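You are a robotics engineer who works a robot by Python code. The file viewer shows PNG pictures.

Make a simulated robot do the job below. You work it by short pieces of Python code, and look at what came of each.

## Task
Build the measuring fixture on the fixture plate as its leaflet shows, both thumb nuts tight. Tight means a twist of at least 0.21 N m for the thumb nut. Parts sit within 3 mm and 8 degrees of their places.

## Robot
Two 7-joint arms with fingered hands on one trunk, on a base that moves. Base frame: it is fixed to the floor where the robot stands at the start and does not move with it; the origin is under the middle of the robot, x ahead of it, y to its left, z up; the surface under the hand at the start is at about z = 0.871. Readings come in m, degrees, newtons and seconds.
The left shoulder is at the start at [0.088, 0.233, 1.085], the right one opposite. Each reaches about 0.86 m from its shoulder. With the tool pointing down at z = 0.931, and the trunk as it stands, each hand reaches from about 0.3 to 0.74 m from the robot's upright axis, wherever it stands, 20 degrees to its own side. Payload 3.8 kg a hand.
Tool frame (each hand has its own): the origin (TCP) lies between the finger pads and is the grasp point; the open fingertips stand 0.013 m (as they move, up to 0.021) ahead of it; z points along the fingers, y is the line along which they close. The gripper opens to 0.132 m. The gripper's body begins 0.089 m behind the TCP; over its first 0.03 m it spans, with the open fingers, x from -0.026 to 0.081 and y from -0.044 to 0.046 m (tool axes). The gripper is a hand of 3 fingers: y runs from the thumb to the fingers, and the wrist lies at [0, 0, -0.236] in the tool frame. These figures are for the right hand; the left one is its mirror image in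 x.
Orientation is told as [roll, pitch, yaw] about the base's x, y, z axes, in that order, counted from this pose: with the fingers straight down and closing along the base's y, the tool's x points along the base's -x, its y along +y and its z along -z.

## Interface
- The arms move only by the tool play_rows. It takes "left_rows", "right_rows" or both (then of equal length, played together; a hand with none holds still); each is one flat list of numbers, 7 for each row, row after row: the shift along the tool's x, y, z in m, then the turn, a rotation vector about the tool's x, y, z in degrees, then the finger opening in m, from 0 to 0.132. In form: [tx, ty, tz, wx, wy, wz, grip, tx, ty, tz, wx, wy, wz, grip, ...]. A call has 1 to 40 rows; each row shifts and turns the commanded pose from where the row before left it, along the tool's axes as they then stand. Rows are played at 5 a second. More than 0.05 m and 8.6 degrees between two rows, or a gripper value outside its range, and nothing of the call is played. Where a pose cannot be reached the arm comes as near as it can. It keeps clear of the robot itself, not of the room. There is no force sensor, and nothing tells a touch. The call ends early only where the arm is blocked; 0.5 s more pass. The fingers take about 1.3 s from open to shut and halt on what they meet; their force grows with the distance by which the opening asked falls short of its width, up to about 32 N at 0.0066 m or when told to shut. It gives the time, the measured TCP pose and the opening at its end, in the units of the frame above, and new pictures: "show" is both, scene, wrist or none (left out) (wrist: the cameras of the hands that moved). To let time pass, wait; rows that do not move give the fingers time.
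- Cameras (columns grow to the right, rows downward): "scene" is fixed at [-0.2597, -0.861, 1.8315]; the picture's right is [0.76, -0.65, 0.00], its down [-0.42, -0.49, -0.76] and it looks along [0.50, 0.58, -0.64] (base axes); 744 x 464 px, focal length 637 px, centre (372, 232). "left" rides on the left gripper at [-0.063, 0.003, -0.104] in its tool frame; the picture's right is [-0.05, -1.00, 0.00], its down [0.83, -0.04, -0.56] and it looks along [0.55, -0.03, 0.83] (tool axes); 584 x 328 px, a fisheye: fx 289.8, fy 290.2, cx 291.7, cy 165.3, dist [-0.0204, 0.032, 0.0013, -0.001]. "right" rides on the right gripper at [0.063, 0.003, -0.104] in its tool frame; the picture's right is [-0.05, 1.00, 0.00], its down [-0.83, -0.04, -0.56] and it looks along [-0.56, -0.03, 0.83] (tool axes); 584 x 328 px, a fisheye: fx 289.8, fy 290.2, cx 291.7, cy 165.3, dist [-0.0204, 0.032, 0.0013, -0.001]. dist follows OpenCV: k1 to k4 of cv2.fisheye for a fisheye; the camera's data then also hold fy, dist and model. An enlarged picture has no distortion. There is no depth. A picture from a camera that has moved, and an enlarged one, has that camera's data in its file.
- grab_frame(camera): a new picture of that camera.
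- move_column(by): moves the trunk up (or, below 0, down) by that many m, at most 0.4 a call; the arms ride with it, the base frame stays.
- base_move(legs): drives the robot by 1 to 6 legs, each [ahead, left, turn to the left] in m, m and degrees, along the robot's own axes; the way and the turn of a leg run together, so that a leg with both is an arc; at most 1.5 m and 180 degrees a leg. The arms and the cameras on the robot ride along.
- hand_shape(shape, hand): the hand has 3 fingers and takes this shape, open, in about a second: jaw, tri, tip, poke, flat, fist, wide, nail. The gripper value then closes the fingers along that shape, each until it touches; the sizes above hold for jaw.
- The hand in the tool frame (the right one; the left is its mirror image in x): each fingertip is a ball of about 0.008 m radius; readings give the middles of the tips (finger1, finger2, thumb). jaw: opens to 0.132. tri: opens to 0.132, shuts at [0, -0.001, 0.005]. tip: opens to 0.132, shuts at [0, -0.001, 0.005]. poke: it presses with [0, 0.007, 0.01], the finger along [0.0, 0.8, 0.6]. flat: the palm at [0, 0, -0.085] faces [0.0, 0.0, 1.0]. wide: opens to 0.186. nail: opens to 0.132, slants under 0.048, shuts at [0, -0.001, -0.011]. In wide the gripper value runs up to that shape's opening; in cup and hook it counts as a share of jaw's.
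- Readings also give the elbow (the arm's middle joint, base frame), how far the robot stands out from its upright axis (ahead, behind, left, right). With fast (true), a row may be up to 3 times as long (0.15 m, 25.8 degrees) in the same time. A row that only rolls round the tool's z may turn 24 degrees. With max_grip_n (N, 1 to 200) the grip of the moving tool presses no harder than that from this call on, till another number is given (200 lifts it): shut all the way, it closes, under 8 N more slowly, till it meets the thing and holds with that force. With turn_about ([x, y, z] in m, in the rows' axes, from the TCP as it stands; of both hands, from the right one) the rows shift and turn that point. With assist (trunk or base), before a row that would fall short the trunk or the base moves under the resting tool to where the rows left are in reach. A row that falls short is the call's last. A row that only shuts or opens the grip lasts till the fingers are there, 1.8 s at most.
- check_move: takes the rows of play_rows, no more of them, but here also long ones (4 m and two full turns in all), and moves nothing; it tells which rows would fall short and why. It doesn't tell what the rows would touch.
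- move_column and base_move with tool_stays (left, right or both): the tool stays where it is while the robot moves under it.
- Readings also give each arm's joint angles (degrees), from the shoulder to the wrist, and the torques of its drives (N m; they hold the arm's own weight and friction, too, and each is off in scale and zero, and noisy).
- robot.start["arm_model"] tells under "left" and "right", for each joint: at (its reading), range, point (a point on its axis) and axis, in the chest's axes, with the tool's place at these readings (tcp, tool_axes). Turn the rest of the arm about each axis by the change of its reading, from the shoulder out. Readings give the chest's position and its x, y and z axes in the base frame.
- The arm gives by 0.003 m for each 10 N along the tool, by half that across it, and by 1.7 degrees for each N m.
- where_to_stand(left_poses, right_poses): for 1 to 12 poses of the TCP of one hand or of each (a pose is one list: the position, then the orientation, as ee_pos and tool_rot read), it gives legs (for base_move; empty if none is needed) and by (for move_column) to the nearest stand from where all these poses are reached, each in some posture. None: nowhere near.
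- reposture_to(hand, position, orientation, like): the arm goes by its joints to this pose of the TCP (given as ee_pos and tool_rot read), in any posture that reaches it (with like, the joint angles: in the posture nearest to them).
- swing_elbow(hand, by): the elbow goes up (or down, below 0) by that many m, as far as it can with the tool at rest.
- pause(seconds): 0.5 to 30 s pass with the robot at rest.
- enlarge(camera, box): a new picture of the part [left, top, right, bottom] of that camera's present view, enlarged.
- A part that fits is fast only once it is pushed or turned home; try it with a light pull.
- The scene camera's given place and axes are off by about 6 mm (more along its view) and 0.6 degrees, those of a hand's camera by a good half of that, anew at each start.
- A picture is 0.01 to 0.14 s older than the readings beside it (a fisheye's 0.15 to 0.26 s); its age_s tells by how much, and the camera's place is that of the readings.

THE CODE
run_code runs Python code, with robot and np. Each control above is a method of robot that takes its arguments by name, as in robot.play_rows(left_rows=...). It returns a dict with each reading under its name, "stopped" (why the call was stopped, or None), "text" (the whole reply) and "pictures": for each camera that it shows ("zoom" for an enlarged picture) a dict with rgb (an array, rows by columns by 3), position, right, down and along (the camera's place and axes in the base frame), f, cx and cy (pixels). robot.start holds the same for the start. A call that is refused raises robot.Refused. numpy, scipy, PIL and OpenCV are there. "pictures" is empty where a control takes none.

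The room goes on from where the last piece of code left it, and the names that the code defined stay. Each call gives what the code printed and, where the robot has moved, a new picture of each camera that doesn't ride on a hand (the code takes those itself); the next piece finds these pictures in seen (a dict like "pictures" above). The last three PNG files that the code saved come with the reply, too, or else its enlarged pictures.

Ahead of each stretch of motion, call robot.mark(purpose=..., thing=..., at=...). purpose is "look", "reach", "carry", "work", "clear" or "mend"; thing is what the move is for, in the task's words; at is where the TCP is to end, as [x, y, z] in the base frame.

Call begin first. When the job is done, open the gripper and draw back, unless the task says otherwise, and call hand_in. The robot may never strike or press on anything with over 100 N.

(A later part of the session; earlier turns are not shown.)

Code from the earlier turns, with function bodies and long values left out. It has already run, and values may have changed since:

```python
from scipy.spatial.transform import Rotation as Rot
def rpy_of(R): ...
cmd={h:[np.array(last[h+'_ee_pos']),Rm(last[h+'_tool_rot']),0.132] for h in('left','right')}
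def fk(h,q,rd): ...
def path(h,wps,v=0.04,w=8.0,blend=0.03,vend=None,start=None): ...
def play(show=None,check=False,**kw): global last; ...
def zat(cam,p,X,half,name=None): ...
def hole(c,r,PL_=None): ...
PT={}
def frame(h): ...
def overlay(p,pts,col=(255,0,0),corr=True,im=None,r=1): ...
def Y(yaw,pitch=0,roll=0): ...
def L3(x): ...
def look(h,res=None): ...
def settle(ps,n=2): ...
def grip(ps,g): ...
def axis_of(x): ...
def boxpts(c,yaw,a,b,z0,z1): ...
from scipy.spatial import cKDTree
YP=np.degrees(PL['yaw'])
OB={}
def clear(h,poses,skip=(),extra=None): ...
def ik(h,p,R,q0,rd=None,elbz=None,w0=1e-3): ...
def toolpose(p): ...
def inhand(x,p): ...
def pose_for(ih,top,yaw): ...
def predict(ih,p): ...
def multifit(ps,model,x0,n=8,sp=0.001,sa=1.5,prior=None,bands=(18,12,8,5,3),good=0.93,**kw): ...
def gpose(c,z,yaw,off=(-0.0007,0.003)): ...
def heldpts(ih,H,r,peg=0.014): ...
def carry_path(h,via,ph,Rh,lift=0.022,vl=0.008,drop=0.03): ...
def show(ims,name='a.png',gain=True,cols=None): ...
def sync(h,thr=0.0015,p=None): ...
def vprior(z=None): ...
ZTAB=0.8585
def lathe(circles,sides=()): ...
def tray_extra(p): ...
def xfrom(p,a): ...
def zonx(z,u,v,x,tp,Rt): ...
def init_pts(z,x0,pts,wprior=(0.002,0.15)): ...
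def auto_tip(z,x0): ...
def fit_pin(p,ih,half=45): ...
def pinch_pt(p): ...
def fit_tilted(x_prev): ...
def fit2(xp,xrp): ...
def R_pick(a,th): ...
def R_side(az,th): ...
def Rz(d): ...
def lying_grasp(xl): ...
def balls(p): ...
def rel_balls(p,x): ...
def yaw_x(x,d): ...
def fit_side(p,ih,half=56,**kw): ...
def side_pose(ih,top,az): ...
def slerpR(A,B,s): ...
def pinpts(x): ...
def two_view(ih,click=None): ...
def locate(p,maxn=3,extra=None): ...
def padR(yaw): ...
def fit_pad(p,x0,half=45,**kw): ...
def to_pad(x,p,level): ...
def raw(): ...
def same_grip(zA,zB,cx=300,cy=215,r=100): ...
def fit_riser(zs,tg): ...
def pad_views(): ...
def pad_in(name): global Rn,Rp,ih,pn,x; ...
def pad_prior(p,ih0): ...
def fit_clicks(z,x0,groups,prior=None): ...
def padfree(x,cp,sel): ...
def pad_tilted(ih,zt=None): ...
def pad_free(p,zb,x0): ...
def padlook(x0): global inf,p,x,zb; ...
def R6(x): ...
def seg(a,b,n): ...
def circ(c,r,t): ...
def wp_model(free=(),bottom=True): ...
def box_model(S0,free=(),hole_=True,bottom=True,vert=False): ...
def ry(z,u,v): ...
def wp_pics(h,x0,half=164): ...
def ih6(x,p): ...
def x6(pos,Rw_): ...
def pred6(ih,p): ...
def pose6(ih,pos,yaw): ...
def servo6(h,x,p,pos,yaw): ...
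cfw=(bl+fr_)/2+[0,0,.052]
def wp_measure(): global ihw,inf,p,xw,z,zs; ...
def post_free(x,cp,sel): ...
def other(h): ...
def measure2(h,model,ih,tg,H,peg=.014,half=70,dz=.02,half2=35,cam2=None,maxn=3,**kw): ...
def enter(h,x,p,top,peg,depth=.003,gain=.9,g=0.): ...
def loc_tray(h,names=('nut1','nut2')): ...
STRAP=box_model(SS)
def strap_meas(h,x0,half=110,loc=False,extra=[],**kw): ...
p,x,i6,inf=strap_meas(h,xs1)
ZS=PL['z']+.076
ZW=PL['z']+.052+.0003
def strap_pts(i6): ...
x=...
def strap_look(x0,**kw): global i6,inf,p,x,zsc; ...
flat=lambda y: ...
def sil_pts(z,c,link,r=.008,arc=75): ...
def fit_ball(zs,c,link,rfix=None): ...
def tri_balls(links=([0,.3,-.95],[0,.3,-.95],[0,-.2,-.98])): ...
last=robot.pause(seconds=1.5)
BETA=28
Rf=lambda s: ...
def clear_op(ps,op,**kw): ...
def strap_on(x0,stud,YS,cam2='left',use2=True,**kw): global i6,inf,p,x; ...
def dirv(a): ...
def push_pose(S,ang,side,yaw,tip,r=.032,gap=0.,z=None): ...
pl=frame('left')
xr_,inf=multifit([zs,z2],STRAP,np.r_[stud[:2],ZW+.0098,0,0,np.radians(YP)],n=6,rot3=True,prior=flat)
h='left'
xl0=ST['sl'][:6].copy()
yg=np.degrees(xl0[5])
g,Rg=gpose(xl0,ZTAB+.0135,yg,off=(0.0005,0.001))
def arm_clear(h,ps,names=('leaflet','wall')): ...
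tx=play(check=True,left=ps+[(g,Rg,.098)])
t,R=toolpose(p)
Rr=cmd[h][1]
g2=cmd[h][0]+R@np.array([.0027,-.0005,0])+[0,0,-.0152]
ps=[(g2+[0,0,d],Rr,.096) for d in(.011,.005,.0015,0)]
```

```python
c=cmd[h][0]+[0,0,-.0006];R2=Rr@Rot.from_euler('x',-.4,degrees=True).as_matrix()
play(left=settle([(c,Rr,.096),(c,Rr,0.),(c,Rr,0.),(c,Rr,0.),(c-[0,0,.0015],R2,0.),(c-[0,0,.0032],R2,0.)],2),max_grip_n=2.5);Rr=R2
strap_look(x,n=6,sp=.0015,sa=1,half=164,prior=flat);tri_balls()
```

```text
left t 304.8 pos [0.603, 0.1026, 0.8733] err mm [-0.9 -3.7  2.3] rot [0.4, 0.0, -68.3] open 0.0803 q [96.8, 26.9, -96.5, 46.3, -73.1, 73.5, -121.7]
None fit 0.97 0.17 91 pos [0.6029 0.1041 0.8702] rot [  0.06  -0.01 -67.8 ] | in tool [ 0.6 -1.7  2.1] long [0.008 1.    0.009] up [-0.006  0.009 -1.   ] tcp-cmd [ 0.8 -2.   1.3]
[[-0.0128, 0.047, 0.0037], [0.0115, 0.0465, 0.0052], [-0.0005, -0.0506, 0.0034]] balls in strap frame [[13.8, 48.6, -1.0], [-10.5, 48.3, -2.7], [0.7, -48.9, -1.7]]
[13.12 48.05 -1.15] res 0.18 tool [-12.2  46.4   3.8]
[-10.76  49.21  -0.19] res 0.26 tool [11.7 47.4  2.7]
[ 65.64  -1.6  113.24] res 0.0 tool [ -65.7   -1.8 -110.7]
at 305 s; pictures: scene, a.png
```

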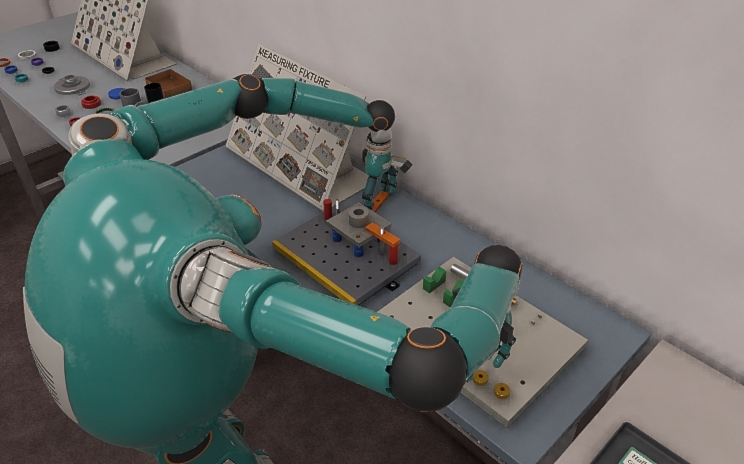

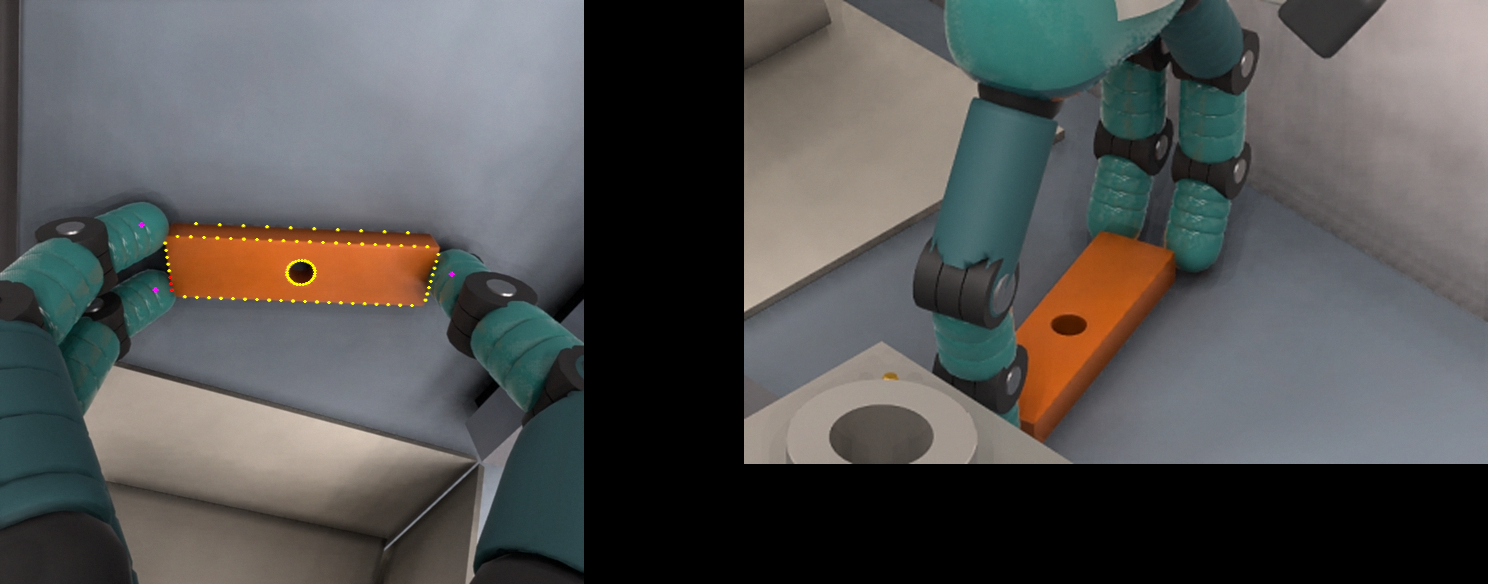

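```python
studl=hole(-2,3)+[0,-.0002,0];robot.mark(purpose='carry',thing='orange strap',at=L3(studl+[0,0,.066]))
c=cmd[h][0].copy()
play(left=settle([(c+[0,0,d],Rr,0.) for d in(0,0,.0008,.0016,.0024,.0032,.005,.009)],2),max_grip_n=9)
strap_look(i6,n=8,sp=.001,sa=2,half=164);tri_balls()
YSL=YP-BETA;ph,Rh=pose6(i6,np.r_[studl[:2],ZS+.010+.003],YSL);print(ph,rpy_of(Rh))
c=cmd[h][0];R0=cmd[h][1];rv=Rot.from_matrix(R0.T@Rh).as_rotvec();Rf=lambda s:R0@Rot.from_rotvec(rv*s).as_matrix()
ps=path(h,[(c+[-.004,-.004,.03],Rf(.0),None,.015),(np.array([.575,.088,.975]),Rf(.25),None,.028),(np.array([.52,.078,1.0]),Rf(.65),None,.028),(ph+[0,0,.012],Rf(.96),None,.028),(ph,Rh,None,.012)],v=.028,w=8.4)
print(len(ps),clear_op(ps,.08,skip=('strap_l',)),clear_op(ps[:-1],.08,extra=strap_pts(i6),skip=('strap_l',)),[clear(h,[(ph-[0,0,dz],Rh,.085)],skip=('strap_l',)) for dz in(.015,.025)],play(check=True,left=ps+[(ph-[0,0,.025],Rh,0.)])[:40],arm_clear(h,ps)[0].min())
```

```text
left t 306.9 pos [0.6031, 0.1041, 0.8796] err mm [-0.8 -2.2 -0.4] rot [0.0, 0.1, -68.2] open 0.0782 q [97.4, 27.4, -96.2, 46.7, -72.8, 74.2, -121.7]
None fit 0.99 0.11 88 pos [0.6032 0.1044 0.8746] rot [  0.29  -0.27 -67.93] | in tool [ 0.7 -1.3  2.5] long [ 0.005  1.    -0.002] up [-0.009 -0.002 -1.   ] tcp-cmd [ 0.7 -2.1 -2.9]
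[[-0.0128, 0.047, 0.0037], [0.0115, 0.0465, 0.0052], [0.0001, -0.0494, 0.0036]] balls in strap frame [[13.8, 48.2, -1.2], [-10.5, 47.8, -2.9], [0.4, -48.1, -1.0]]
[13.04 47.11 -1.03] res 0.13 tool [-12.1  45.9   3.6]
[-10.81  48.22  -0.5 ] res 0.33 tool [11.8 46.9  2.8]
[  1.23 -48.15   1.76] res 0.26 tool [ -0.7 -49.4   0.9]
[0.4522 0.074  0.9782] [ -0.116   -0.5079 -24.6815]
12 (8.3, 'wp', 11) (9.1, 'wp', 10) [(4.2, 'wp', 0), (2.5, 'wp', 0)] every row is in reach
left fingertips at 31.0
at 307 s; pictures: scene, a.png
```

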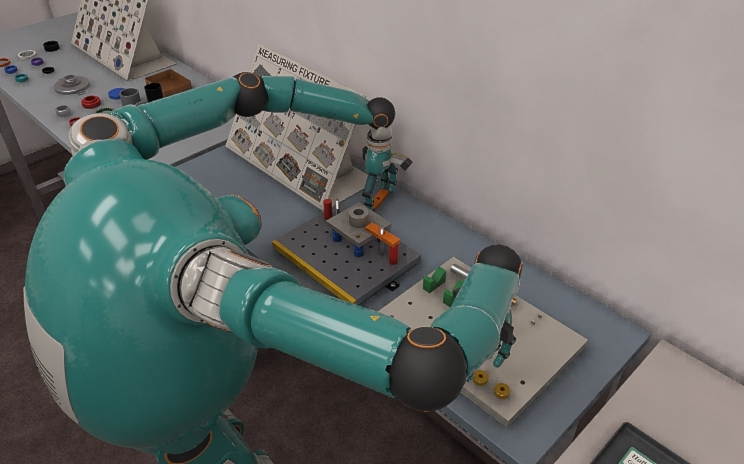

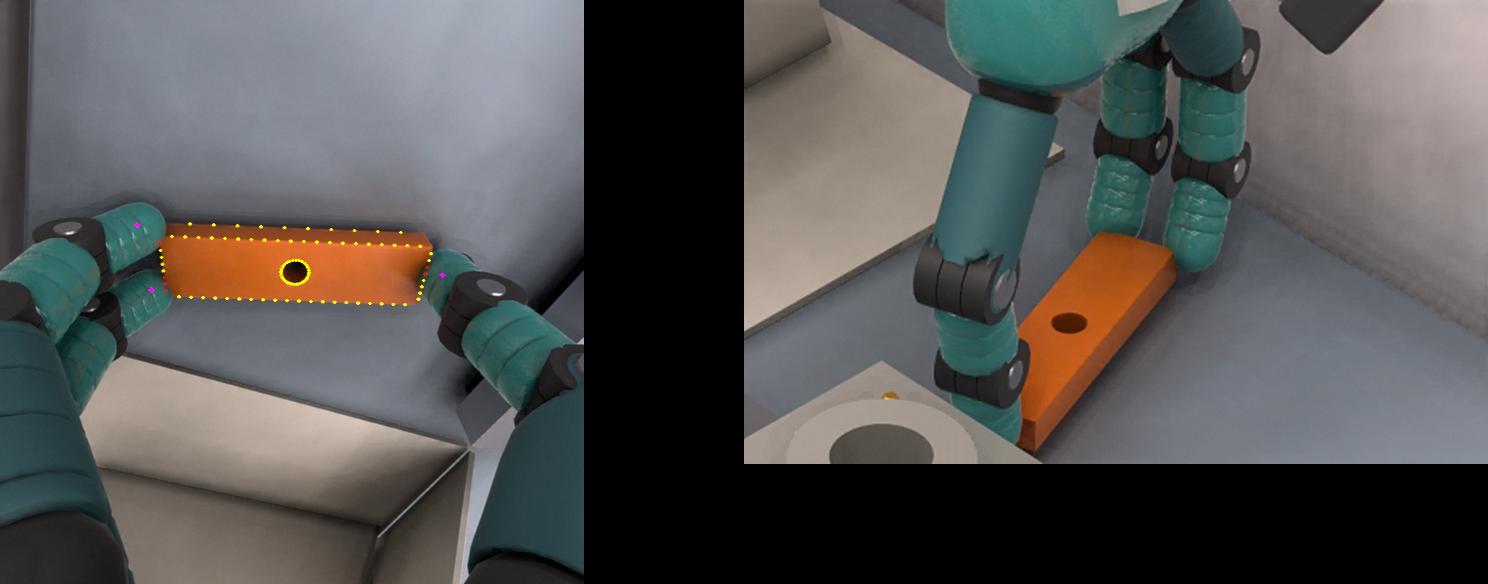

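```python
last=robot.pause(seconds=1.5);i_old=i6
strap_look(i6,n=8,sp=.001,sa=2,half=164)
for s in(-1,1): print('end',s,np.round(((i6[0]+i6[1]@[0,s*.042,0])-(i_old[0]+i_old[1]@[0,s*.042,0]))*1e3,2))
```

```text
None fit 0.99 0.11 87 pos [0.6032 0.1045 0.8744] rot [  0.29  -0.23 -67.89] | in tool [ 0.7 -1.3  2.5] long [ 0.005  1.    -0.001] up [-0.009 -0.001 -1.   ] tcp-cmd [ 0.7 -2.  -3.1]
[[-0.0128, 0.047, 0.0037], [0.0115, 0.0465, 0.0052], [0.0001, -0.0494, 0.0036]] balls in strap frame [[13.8, 48.2, -1.1], [-10.5, 47.8, -2.9], [0.4, -48.1, -1.0]]
end -1 [-0.03  0.01 -0.04]
end 1 [0.01 0.01 0.02]
at 308 s; pictures: scene, a.png
```

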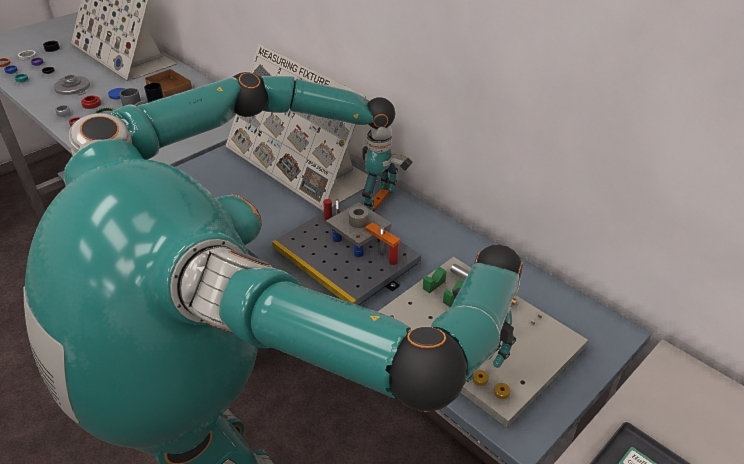

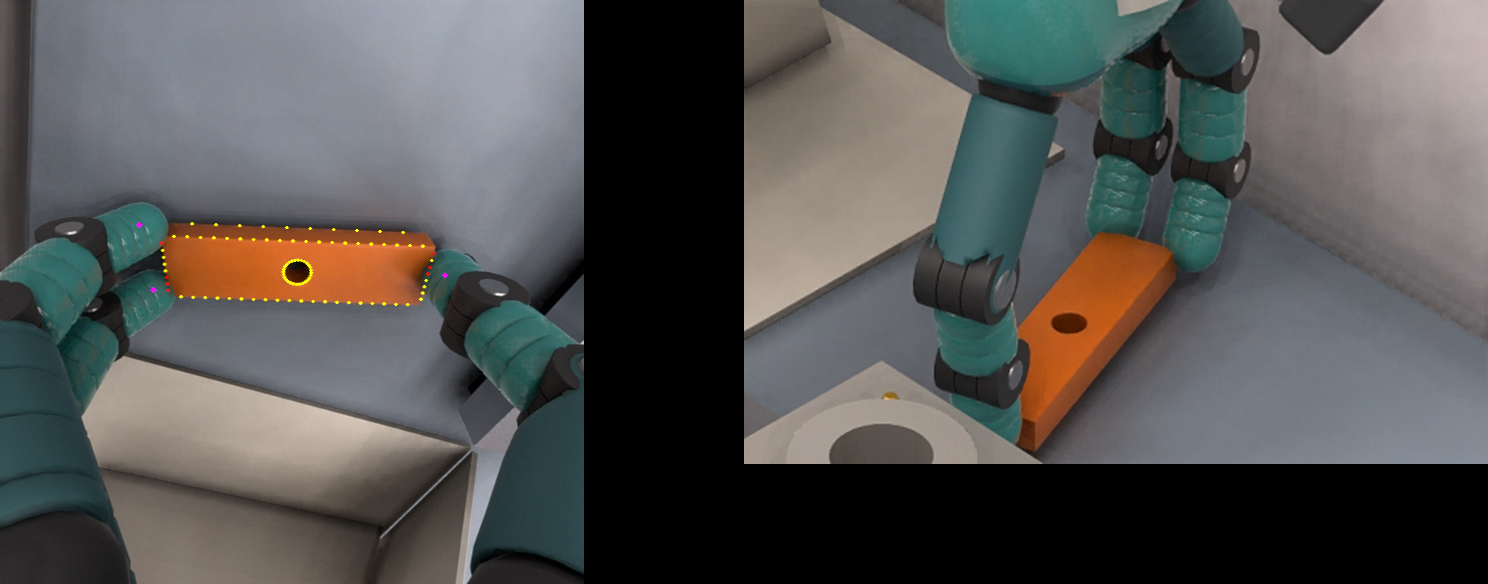

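```python
play(left=settle(ps));strap_on(i6,studl,YSL,cam2='scene',sa=2,n=6)
```

```text
left t 311.3 pos [0.4505, 0.0733, 0.9787] err mm [-1.7 -0.7  0.5] rot [-0.3, -0.3, -24.8] open 0.0782 q [115.8, 46.7, -101.9, 98.7, -69.4, 68.4, -46.7]
(10, 0.45) fit 0.94 0.22 147 pos [0.4503 0.0727 0.9734] rot [ -0.98  -0.92 -24.26] | in tool [ 0.8 -1.3  2.5] long [0.013 1.    0.006] up [ 0.012  0.006 -1.   ] tcp-cmd [-0.7 -0.4 -2.3]
hole bottom - stud top [-0.57 -0.57  0.72] top over seat 24.4 yaw err 0.15 None
at 311 s; pictures: scene, a.png
```

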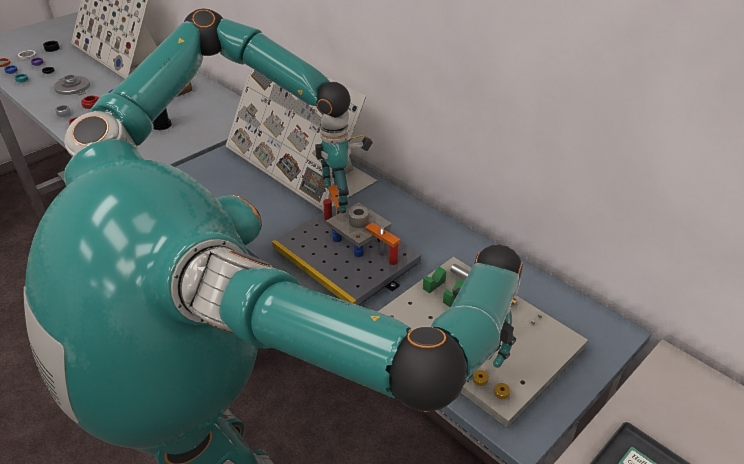

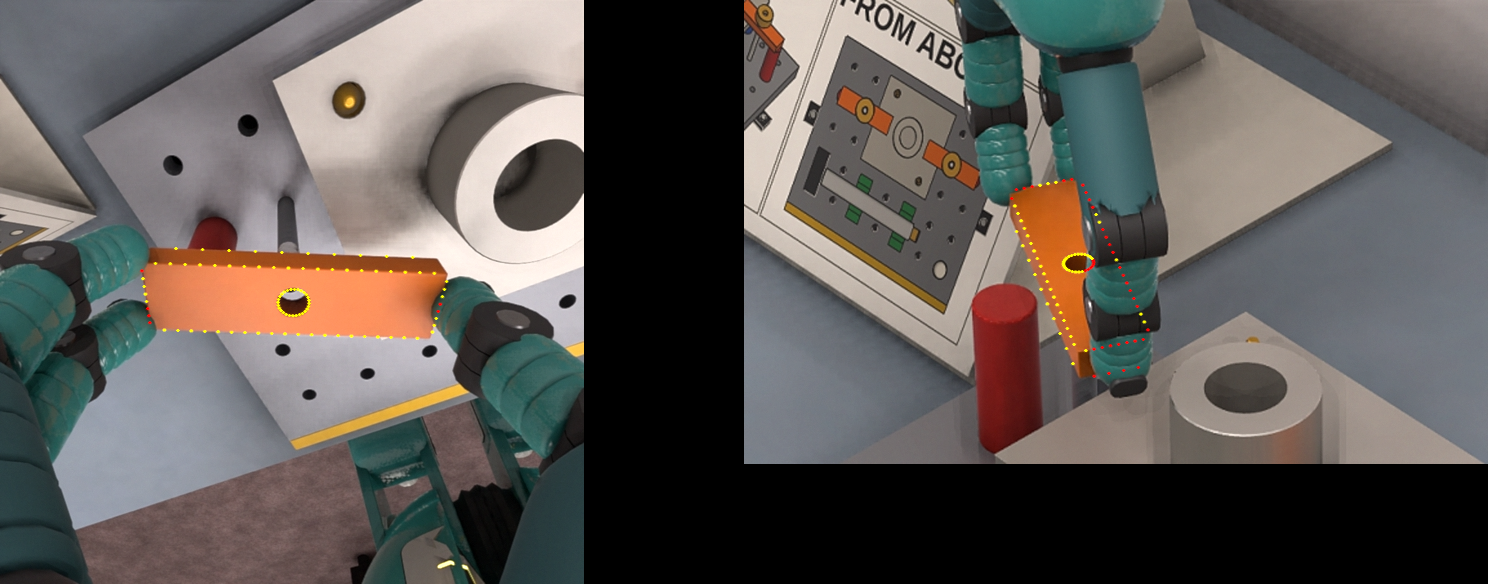

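```python
c=cmd[h][0]+[.0004,.0004,0];Rr=cmd[h][1];robot.mark(purpose='work',thing='orange strap',at=L3(c-[0,0,.024]))
play(left=settle([(c-[0,0,.0008],Rr,0.),(c-[0,0,.0038],Rr,0.)],2));strap_on(i6,studl,YSL,cam2='scene',sa=1,n=4)
if x[2]-.01-ZS<-.0018 and inf['inl']>.8:
    rem=x[2]-ZW-.0096;c=cmd[h][0]+np.r_[(studl-x[:3])[:2]*.5,0]
    play(left=settle([(c-[0,0,d],Rr,0.) for d in(.003,.007,.012,rem-.004,rem-.0012)],2));strap_on(i6,studl,YSL,cam2='scene',sa=1,n=4)
```

```text
left t 312.2 pos [0.4543, 0.0732, 0.9753] err mm [ 1.7 -1.2  0.9] rot [-0.3, -0.2, -24.9] open 0.0781 q [115.5, 46.4, -101.9, 98.3, -69.5, 68.3, -46.9]
(10, 0.34) fit 0.93 0.24 148 pos [0.4516 0.0725 0.9706] rot [ -0.64  -0.54 -24.25] | in tool [ 0.9 -1.3  2.4] long [0.012 1.    0.004] up [ 0.003  0.004 -1.   ] tcp-cmd [ 0.2 -1.1 -1.4]
hole bottom - stud top [ 0.58 -0.75 -2.14] top over seat 21.6 yaw err 0.17 None
left t 313.7 pos [0.4533, 0.0734, 0.9562] err mm [ 0.9 -1.3  2.5] rot [-0.3, -0.3, -24.9] open 0.0781 q [113.7, 45.5, -102.7, 98.4, -71.4, 66.5, -46.1]
(10, 0.27) fit 0.81 0.29 150 pos [0.4514 0.0722 0.9508] rot [ -0.66  -0.59 -24.15] | in tool [ 0.8 -1.5  2.5] long [0.013 1.    0.004] up [ 0.003  0.004 -1.   ] tcp-cmd [ 0.3 -1.5 -0.3]
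hole bottom - stud top [  0.4   -1.05 -21.91] top over seat 1.8 yaw err 0.26 None
at 314 s; pictures: scene, a.png
```

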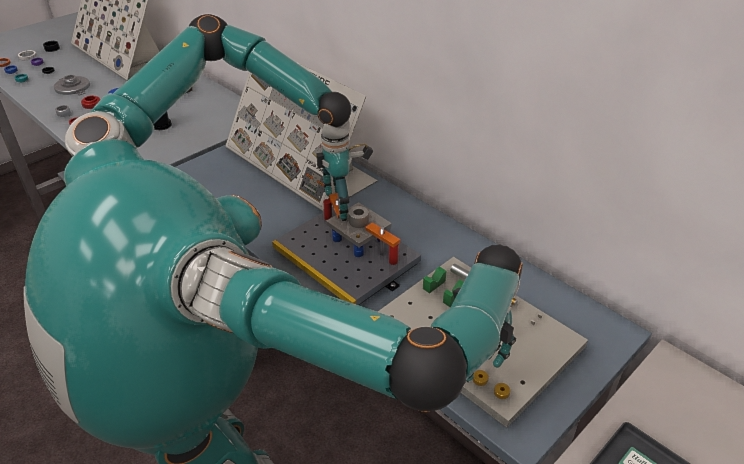

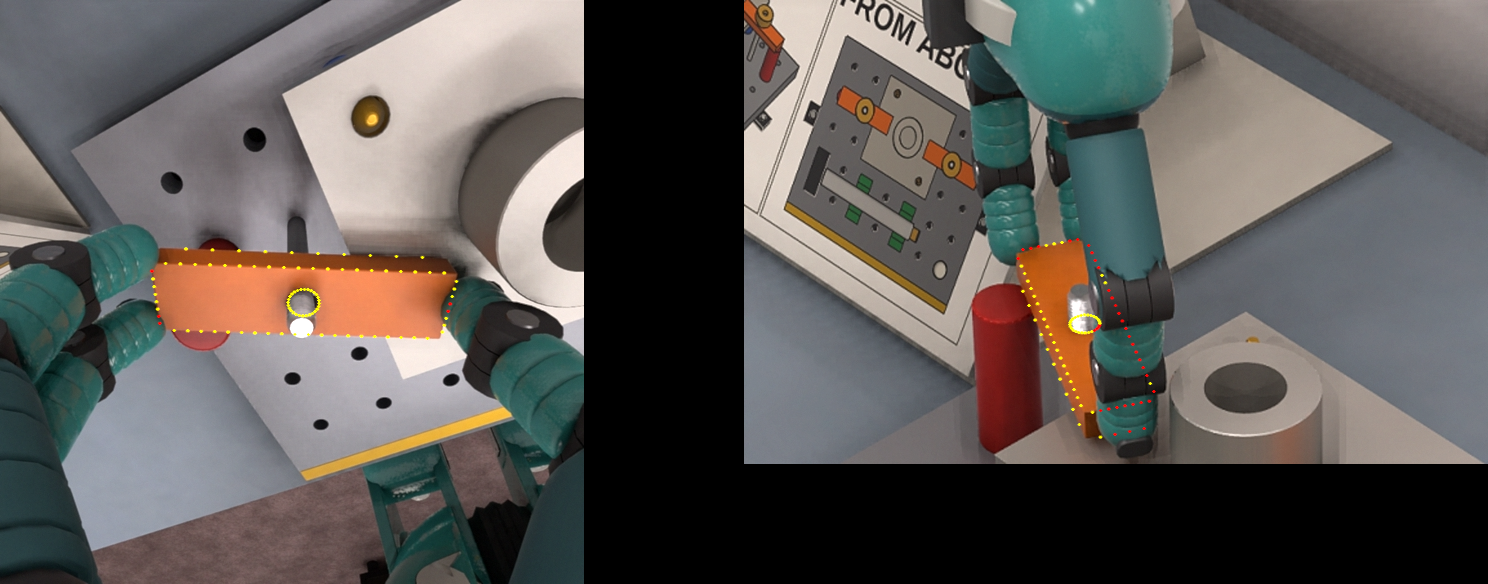

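```python
c=cmd[h][0]+[0,.0004,-.0016];Rr=cmd[h][1]
play(left=[(c,Rr,0.),(c,Rr,0.),(c,Rr,.088)])
tip=[.0117,.012,.0035];a0=YSL+90;a1=YP+90
P0,R0=push_pose(studl,a0,-1,-14,tip,gap=.005,r=.034);print(P0)
OB['strap_l']=boxpts(studl,YSL,.022,.084,ZW,ZW+.01)
ps=path(h,[(c+[0,0,.03],None,.088,.015),(P0+[0,0,.028],R0,.01),(P0+[0,0,.001],R0,.01,.012)],v=.02)
c1=clear(h,ps[2:]);c2=clear(h,[push_pose(studl,a0+(a1-a0)*s,-1,-14+8*s,tip,r=.034)+(.01,) for s in(0,.5,1)],skip=('strap_l',));tx=play(check=True,left=ps);print(len(ps),c1,c2,tx[:30]);assert c1[0]>1 and tx.startswith('every')
robot.mark(purpose='reach',thing='orange strap',at=L3(P0));play(left=settle(ps,2),max_grip_n=200)
strap_on(np.r_[studl[:2],ZW+.0096,0,0,np.radians(YSL)],studl,YP,cam2='scene',sa=2,n=8,use2=False);print(last['left_fingertips'],np.round((balls(p)-x[:3])@R6(x)*1e3,1))
```

```text
left t 315.1 pos [0.4532, 0.0729, 0.9546] err mm [ 0.8 -2.2  2.5] rot [-0.3, -0.3, -24.9] open 0.0858 q [113.5, 45.4, -102.8, 98.3, -71.6, 66.4, -46.0]
[0.4948 0.08   0.9497]
8 (2.6, 'strap_l', 5) (2.1, 'post1', 2) every row is in reach
left fin
left t 317.5 pos [0.4938, 0.0791, 0.9514] err mm [-1.  -0.9  0.7] rot [-0.1, 0.2, -14.6] open 0.0104 q [112.1, 42.3, -103.7, 87.3, -68.5, 67.9, -44.2]
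(6, 0.48) fit 0.85 0.21 68 pos [0.4511 0.0725 0.9484] rot [  0.47   0.82 -24.07] | in tool [ 40.5 -16.7  -1.3] long [-0.167  0.986 -0.004] up [-0.018 -0.007 -1.   ] tcp-cmd [-0.2 -1.5 -3.6]
hole bottom - stud top [ -0.1   -0.54 -24.33] top over seat -0.6 yaw err -27.66 None
[[-0.0121, 0.0129, 0.0044], [0.0124, 0.0127, 0.0053], [-0.0005, -0.0129, 0.004]] [[47.1 37.9 -5. ]
 [23.  33.6 -6.3]
 [39.9 10.6 -4.6]]
at 317 s; pictures: scene, a.png
```

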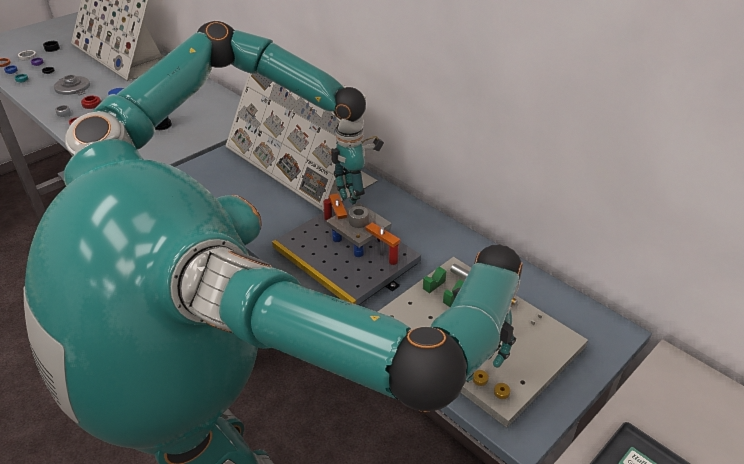

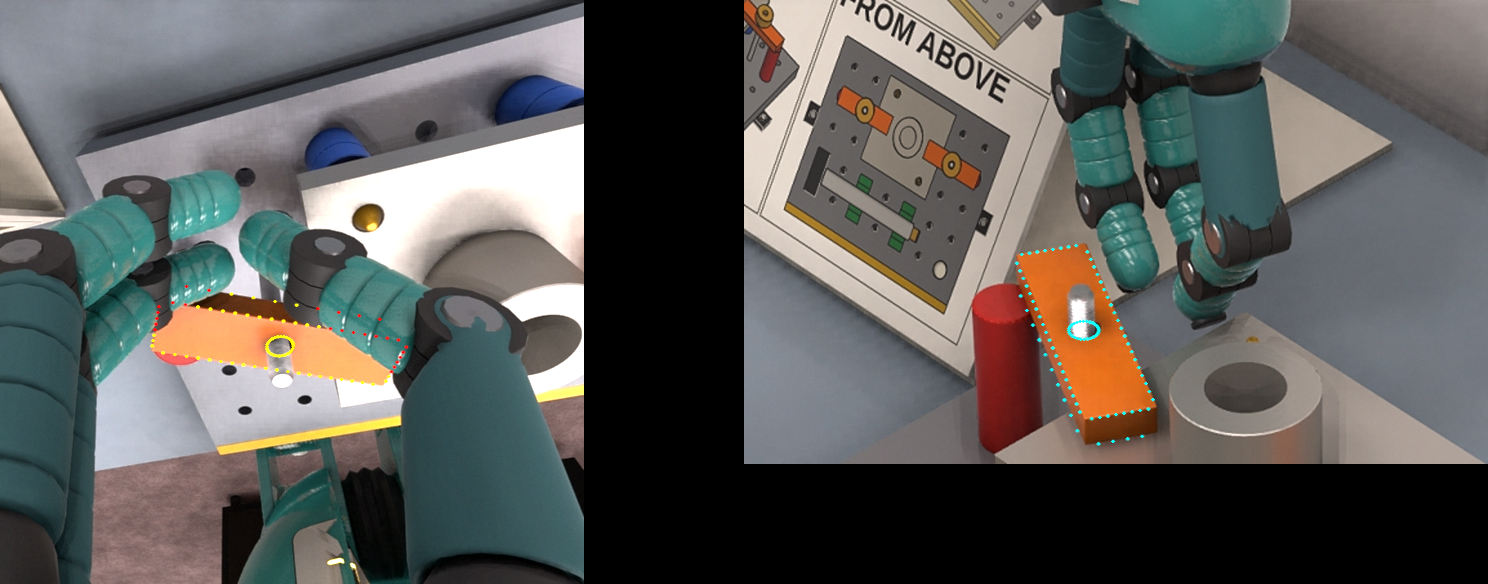

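```python
t,R=toolpose(p);off=cmd[h][0]-t;off[2]=cmd[h][0][2]-P0[2]+.0015
ps=[]
for s in(0,.25,.5,.75,.92,1):
    P_,R_=push_pose(studl,a0+(a1-a0)*s,-1,-14+8*s,tip,r=.034);ps.append((P_+off*[.7,.7,1],R_,.01))
robot.mark(purpose='work',thing='orange strap',at=L3(ps[-1][0]));play(left=settle(ps,2))
strap_on(np.r_[studl[:2],ZW+.0096,0,0,np.radians(YP)],studl,YP,cam2='scene',sa=2,n=10,prior=flat);print(np.round((balls(p)-x[:3])@R6(x)*1e3,1))
```

```text
left t 319.1 pos [0.4782, 0.0925, 0.9529] err mm [ 0.4 -3.6  0.7] rot [-0.1, 0.5, -6.4] open 0.0103 q [113.3, 45.8, -105.1, 92.9, -68.8, 66.8, -34.5]
(4, 0.32) fit 0.89 0.35 151 pos [0.4502 0.0739 0.9488] rot [0.08 0.03 1.58] | in tool [ 25.  -22.6   1.5] long [0.14 0.99 0.  ] up [ 0.001  0.    -1.   ] tcp-cmd [-0.3 -2.5 -1.9]
hole bottom - stud top [ -0.93   0.84 -23.97] top over seat -0.3 yaw err -2.0 None
[[41.7 30.  -2.9]
 [18.3 33.7 -2.8]
 [25.6  4.8 -2.6]]
at 319 s; pictures: scene, a.png
```

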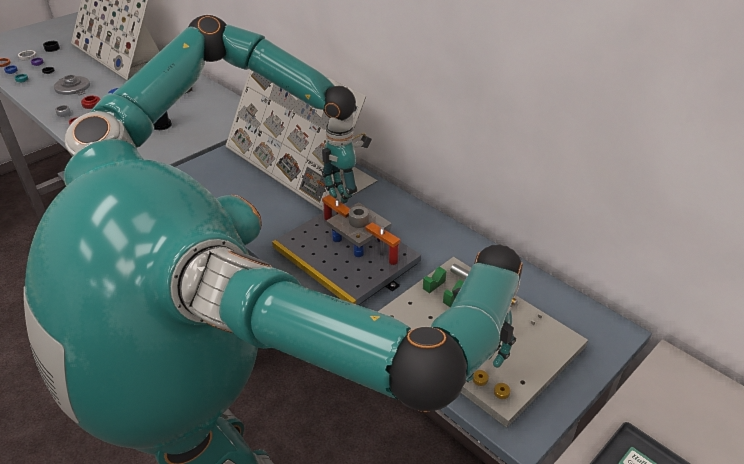

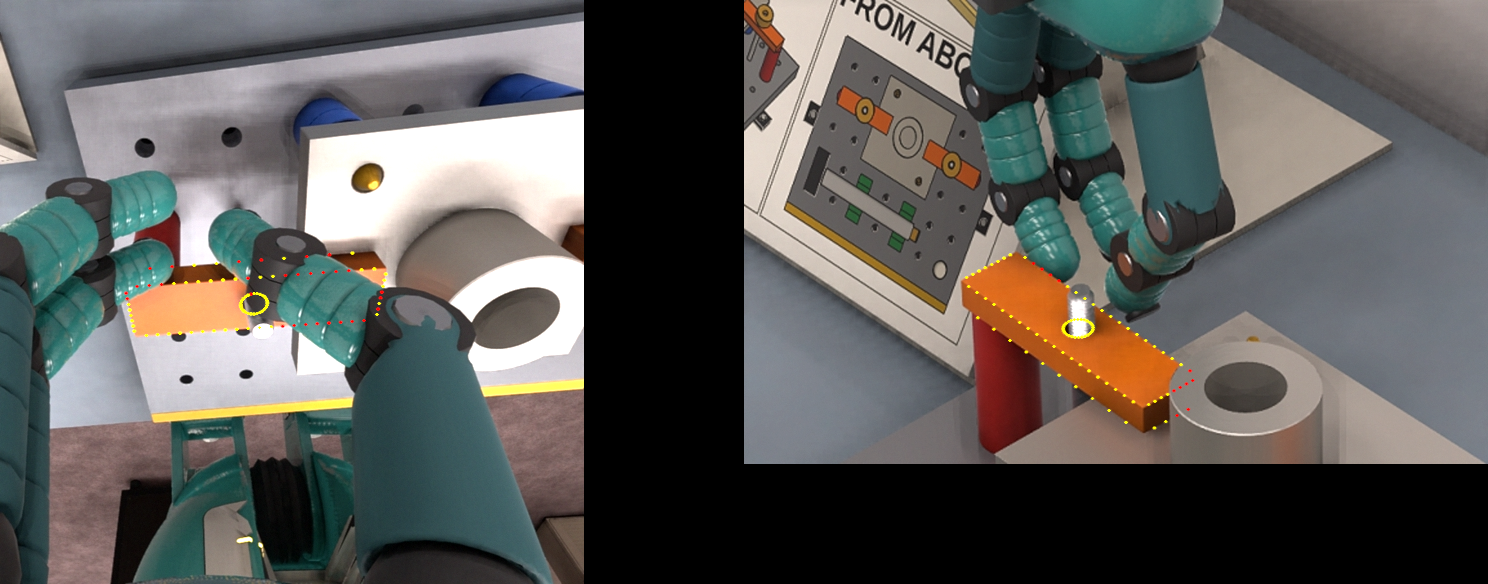

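```python
c=cmd[h][0]-dirv(YP)*.0015;Rr=cmd[h][1];play(left=settle([(c,Rr,.01)],1))
OB['strap_l']=boxpts(studl,YP,.022,.084,ZW,ZW+.01)
pw=np.array([.36,.31,1.07])
ps=path(h,[(c+[.005,0,.003],None,None,.008),(c+[.006,0,.045],Y(2),.02,.025),(np.array([.42,.17,1.05]),Y(50),.06),(pw,Y(110),.09)],w=8.4)
tx=play(check=True,left=ps);c1=clear(h,ps[1:]);print(len(ps),c1,tx[:60]);assert tx.startswith('every') and c1[0]>2
robot.mark(purpose='clear',thing='orange strap',at=L3(pw));play(left=settle(ps))
pl=look('left');locate(pl,2);z2=zat('left',pl,np.r_[studl[:2],ZW],45);zs=zat('scene',frame('scene'),cfw,42)
xl_,inf=multifit([zs,z2],STRAP,np.r_[studl[:2],ZW+.0098,0,0,np.radians(YP)],n=6,rot3=True,prior=flat);print(np.round((xl_[:3]-np.r_[studl[:2],ZW+.01])*1e3,1),np.degrees(xl_[5])-YP,inf['inl']);show(inf['ims'])
```

```text
left t 319.8 pos [0.4751, 0.0948, 0.9519] err mm [-1.2 -1.2 -0.3] rot [-0.1, 0.5, -6.4] open 0.0103 q [113.4, 46.0, -105.1, 93.5, -69.0, 66.6, -34.2]
17 (13.6, 'strap_l', 0) every row is in reach
left fingertips at the last pose, as n
left t 323.7 pos [0.3609, 0.3082, 1.0713] err mm [ 0.9 -1.8  1.3] rot [0.2, 0.2, 109.5] open 0.0875 q [140.9, 91.0, -124.0, 120.6, -64.6, 78.5, 64.4]
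[-0.8  0.8 -0.4] 1.1975603197531415 0.93
at 324 s; pictures: scene, a.png
```

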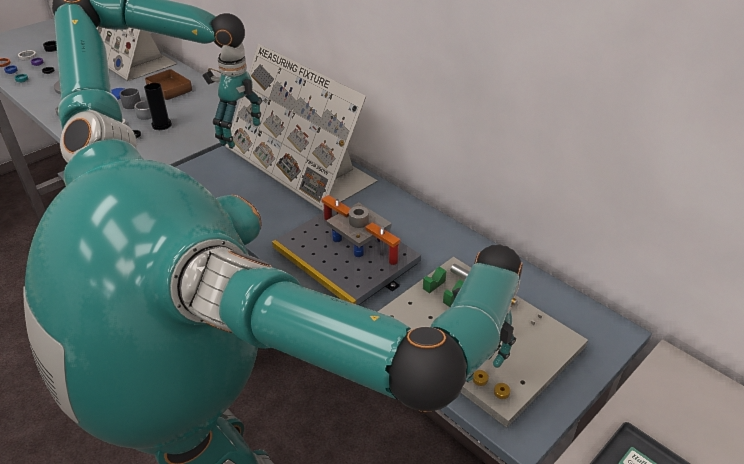

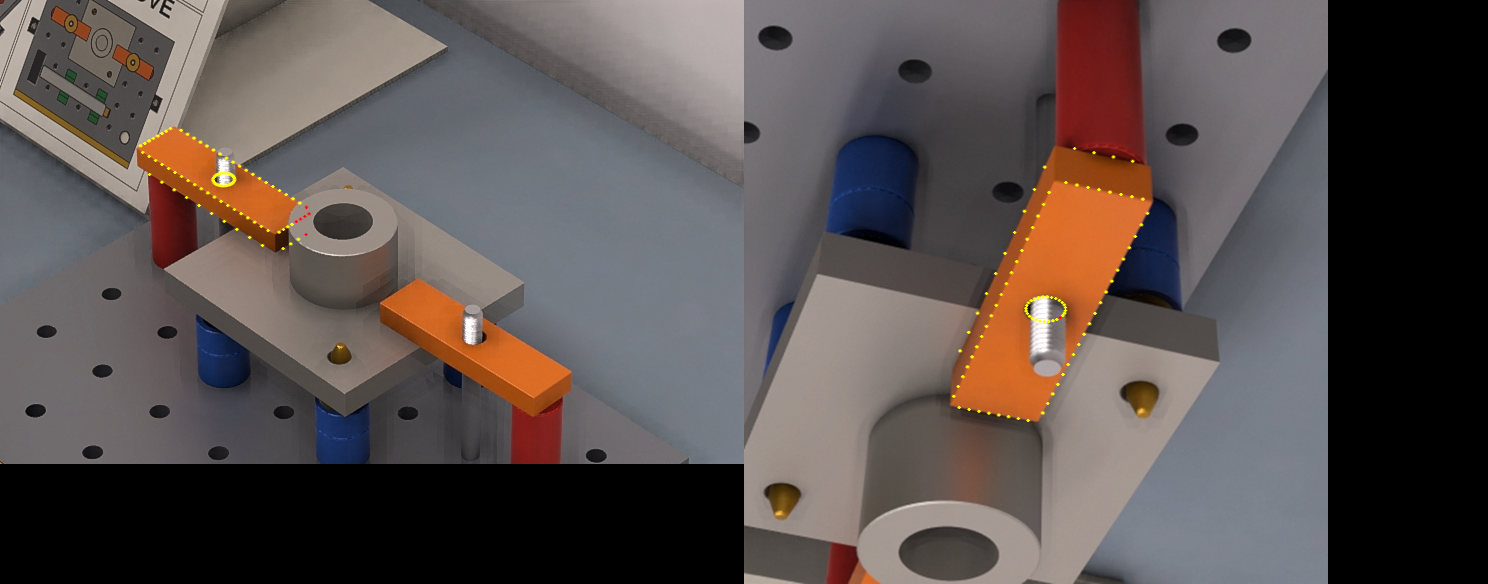

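```python
h='right'
p=loc_tray(h);z=zat(h,p,PT['nut1']-[0,0,.005],50);zs=zat('scene',frame('scene'),(PT['nut1']+PT['nut2'])/2,20);show([z,zs])
```

```text
nut1 off mm [0.38 1.77] r 4.42
nut2 off mm [0.39 1.55] r 4.42
(2, 0.54, array([-0.2,  1.4,  1.7]), array([-0.  ,  0.  , -0.01])) tcp-cmd [-1.8 -0.4  0.6]
at 324 s; pictures: a.png
```

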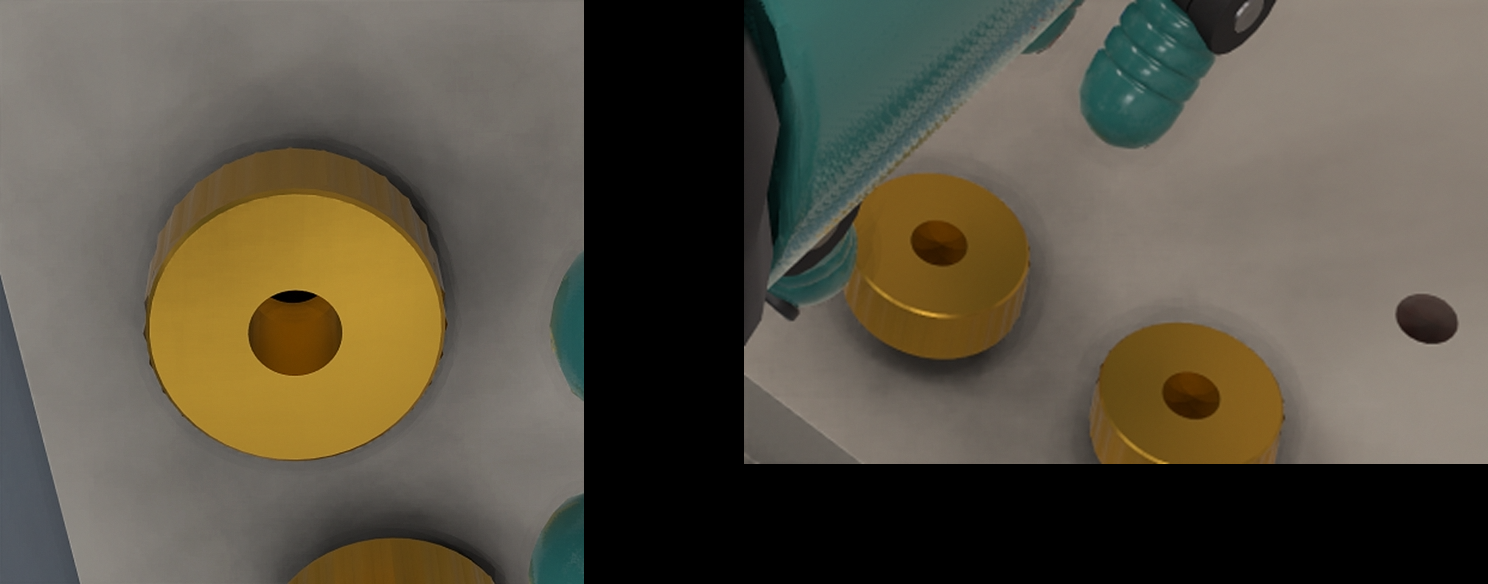

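```python
def nut_free(x,cp,sel): return lathe([(0,x[5],'all'),(0,x[6],'all'),(x[7],x[8],'near'),(x[9],x[5],(160,180))])(x,cp,sel)
x,inf=multifit([z],nut_free,np.r_[PT['nut1'],0,0,.0044,.0137,-.011,.014,-.017],prior=lambda y:np.r_[y[3]/1e-4,y[4]/1e-4,(y[2]-PT['nut1'][2])/1e-4,(y[8]-.014)/2e-4],n=4,sp=.0003,bands=(10,6,4,3));print(np.round(x*1e3,2),inf['inl'],inf['n'])
NUT=lathe([(0,.0044,'all'),(0,x[6],'all'),(x[7],x[8],'near')]);NUTH=.0169
xs_,i2=multifit([zs],NUT,x[:5],prior=vprior(x[2]),n=3);print(np.round((xs_-x[:5])[:3]*1e3,1),i2['inl']);show(inf['ims']+i2['ims'])
```

```text
[ 367.24 -445.02  897.38    0.     -0.      4.37   13.65  -10.52   14.1   -16.36] 0.98 132
[-0.1  0.  -0. ] 0.92
at 324 s; pictures: a.png
```

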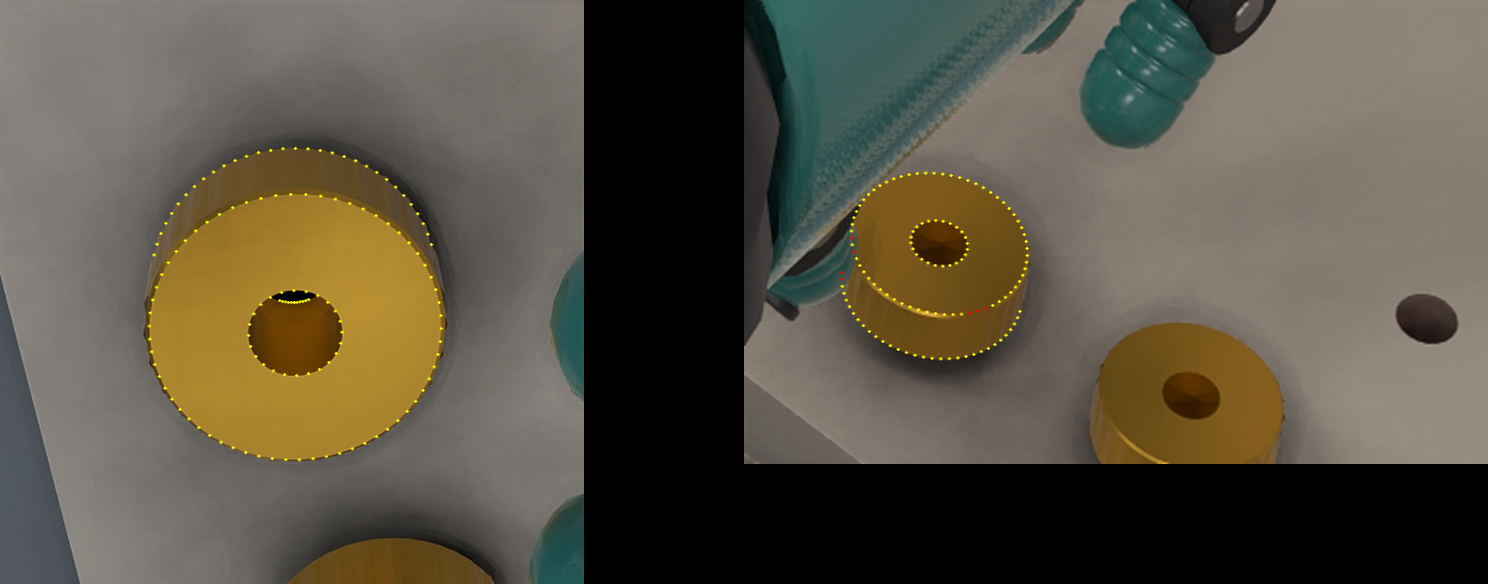

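```python
sync(h,p=p);g,Rg=gpose(PT['nut1'],PT['nut1'][2]+.0012,268,off=(-.0010,.0010))
ps=path(h,[(g+[0,0,.015],Rg,.042,.015),(g,Rg,.042,.010)]);ps=grip(settle(ps,1),0.)
robot.mark(purpose='reach',thing='thumb nut',at=L3(g));play(right=settle(ps,2),max_grip_n=12)
p=loc_tray(h,('nut2',));z=zat(h,p,PT['nut1']-[0,0,.003],62);x,inf=multifit([z],NUT,np.r_[PT['nut1'],0,0]);ih=inhand(x,p);print(np.round((x[:3]-PT['nut1'])*1e3,1),np.degrees(x[3:]),inf['inl'],inf['n'],ih,rel_balls(p,x));show(inf['ims'])
```

```text
right t 326.5 pos [0.3659, -0.445, 0.9006] err mm [-0.4 -1.   2. ] rot [-0.1, -0.2, -92.0] open 0.0199 q [57.0, 98.1, -63.8, 110.9, -85.7, 70.5, -150.1]
nut2 off mm [-1.07  0.44] r 4.42
(1, 0.3, array([ 1.1,  0.2, -0.1]), array([-0.  ,  0.01, -0.  ])) tcp-cmd [-0.8 -1.   1.3]
[0.7 0.2 0.8] [0.3043 1.4157] 0.99 92 (array([0.0002, 0.0025, 0.0018]), array([-0.0111,  0.0251, -0.9996])) [(-3.0, 19.2, -0.3), (-2.2, 20.3, -0.5), (-2.6, 20.7, 0.5)]
at 327 s; pictures: scene, a.png
```

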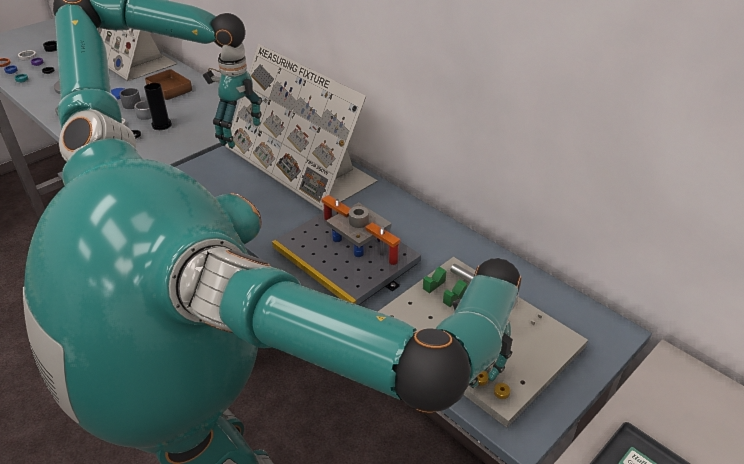

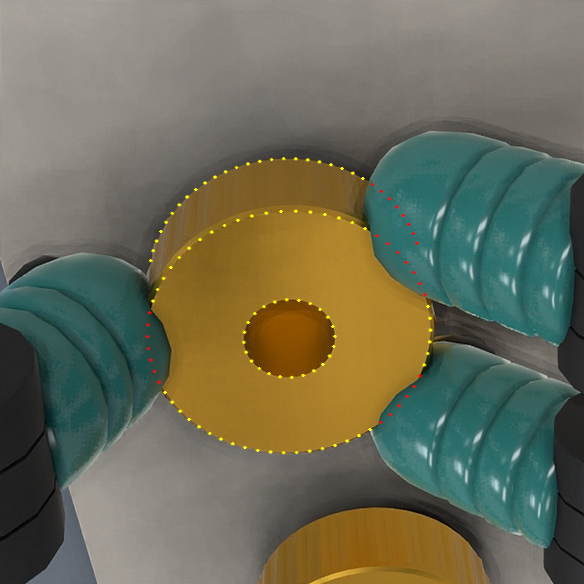

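```python
NUTH=.0165;S=studl;tgn=np.r_[S[:2],ZS];YN0=324
ph,Rh=pose_for(ih,tgn+[0,0,NUTH+.004],YN0)
ps=carry_path(h,[(np.array([.385,-.33,1.0]),Y(280),None),(np.array([.41,-.05,1.025]),Y(310),None)],ph,Rh,drop=.025)
cl=clear(h,[(a,b,.022) for a,b,_ in ps[3:]],extra=heldpts(ih,.011,.0142,peg=.004),skip=('nut1',));tx=play(check=True,right=ps+[(ph-[0,0,.018],Rh,0.)]);print(len(ps),cl,tx[:60]);assert tx.startswith('every')
robot.mark(purpose='carry',thing='thumb nut',at=L3(ph-[0,0,.004]));play(right=settle(ps))
def nut_meas(ih_,two=True,cam2='left',half2=22,x0=None,**kw):
    global p,x,ih,inf
    p=look(h);lo=locate(p,3);x0=predict(ih_,p) if x0 is None else x0;zs=[zat(h,p,x0[:3]-[0,0,.003],62)];l2=None
    p2=frame(cam2);l2=locate(p2,2) if cam2!='scene' else None;z2=zat(cam2,p2,x0[:3]-[0,0,.008],half2)
    x,inf=multifit(zs+([z2] if two else []),NUT,x0,**kw);a=axis_of(x)[:,2];t,R=toolpose(p);ih=inhand(x,p)
    print('loc',lo and lo[:2],l2 and l2[:2],'fit',inf['med'],inf['inl'],inf['n'],'tilt',np.round(np.degrees(x[3:5]),2),'bottom-studtop',np.round((x[:3]-a*NUTH-tgn)*1e3,2),'gap to strap',round((x[2]-NUTH-ZW-.0096)*1e3,2),'\n tcp-cmd',np.round((t-cmd[h][0])*1e3,1),'ih',np.round(ih[0]*1e3,1),np.round(ih[1],3),'tq',last[h+'_joint torques'])
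    show(inf['ims'] if two else inf['ims']+[overlay(z2,NUT(x,z2['position'],None)[0],col=(0,255,255))])
nut_meas(ih);print(last["right joints allow a turn about the tool's z of"])
```

```text
20 (-4.8, 'stud_l', 16) every row is in reach
right fingertips at the last pose, as 
right t 331.0 pos [0.4487, 0.0724, 0.9851] err mm [-1.1  1.4  0.2] rot [1.3, -0.6, -35.8] open 0.0197 q [97.6, 21.1, -67.5, 80.0, -92.3, 94.3, -155.8]
loc (17, 0.44) (25, 0.18) fit 0.33 0.83 164 tilt [-0.36 -0.32] bottom-studtop [-1.86  0.54  3.74] gap to strap 17.83 
 tcp-cmd [-2.1  0.8  0. ] ih [0.  2.4 2.1] [-0.003  0.026 -1.   ] tq [16.36, 4.16, 6.36, 1.08, -0.2, -0.12, 0.1]
[330.0, -10.0]
at 331 s; pictures: scene, a.png
```

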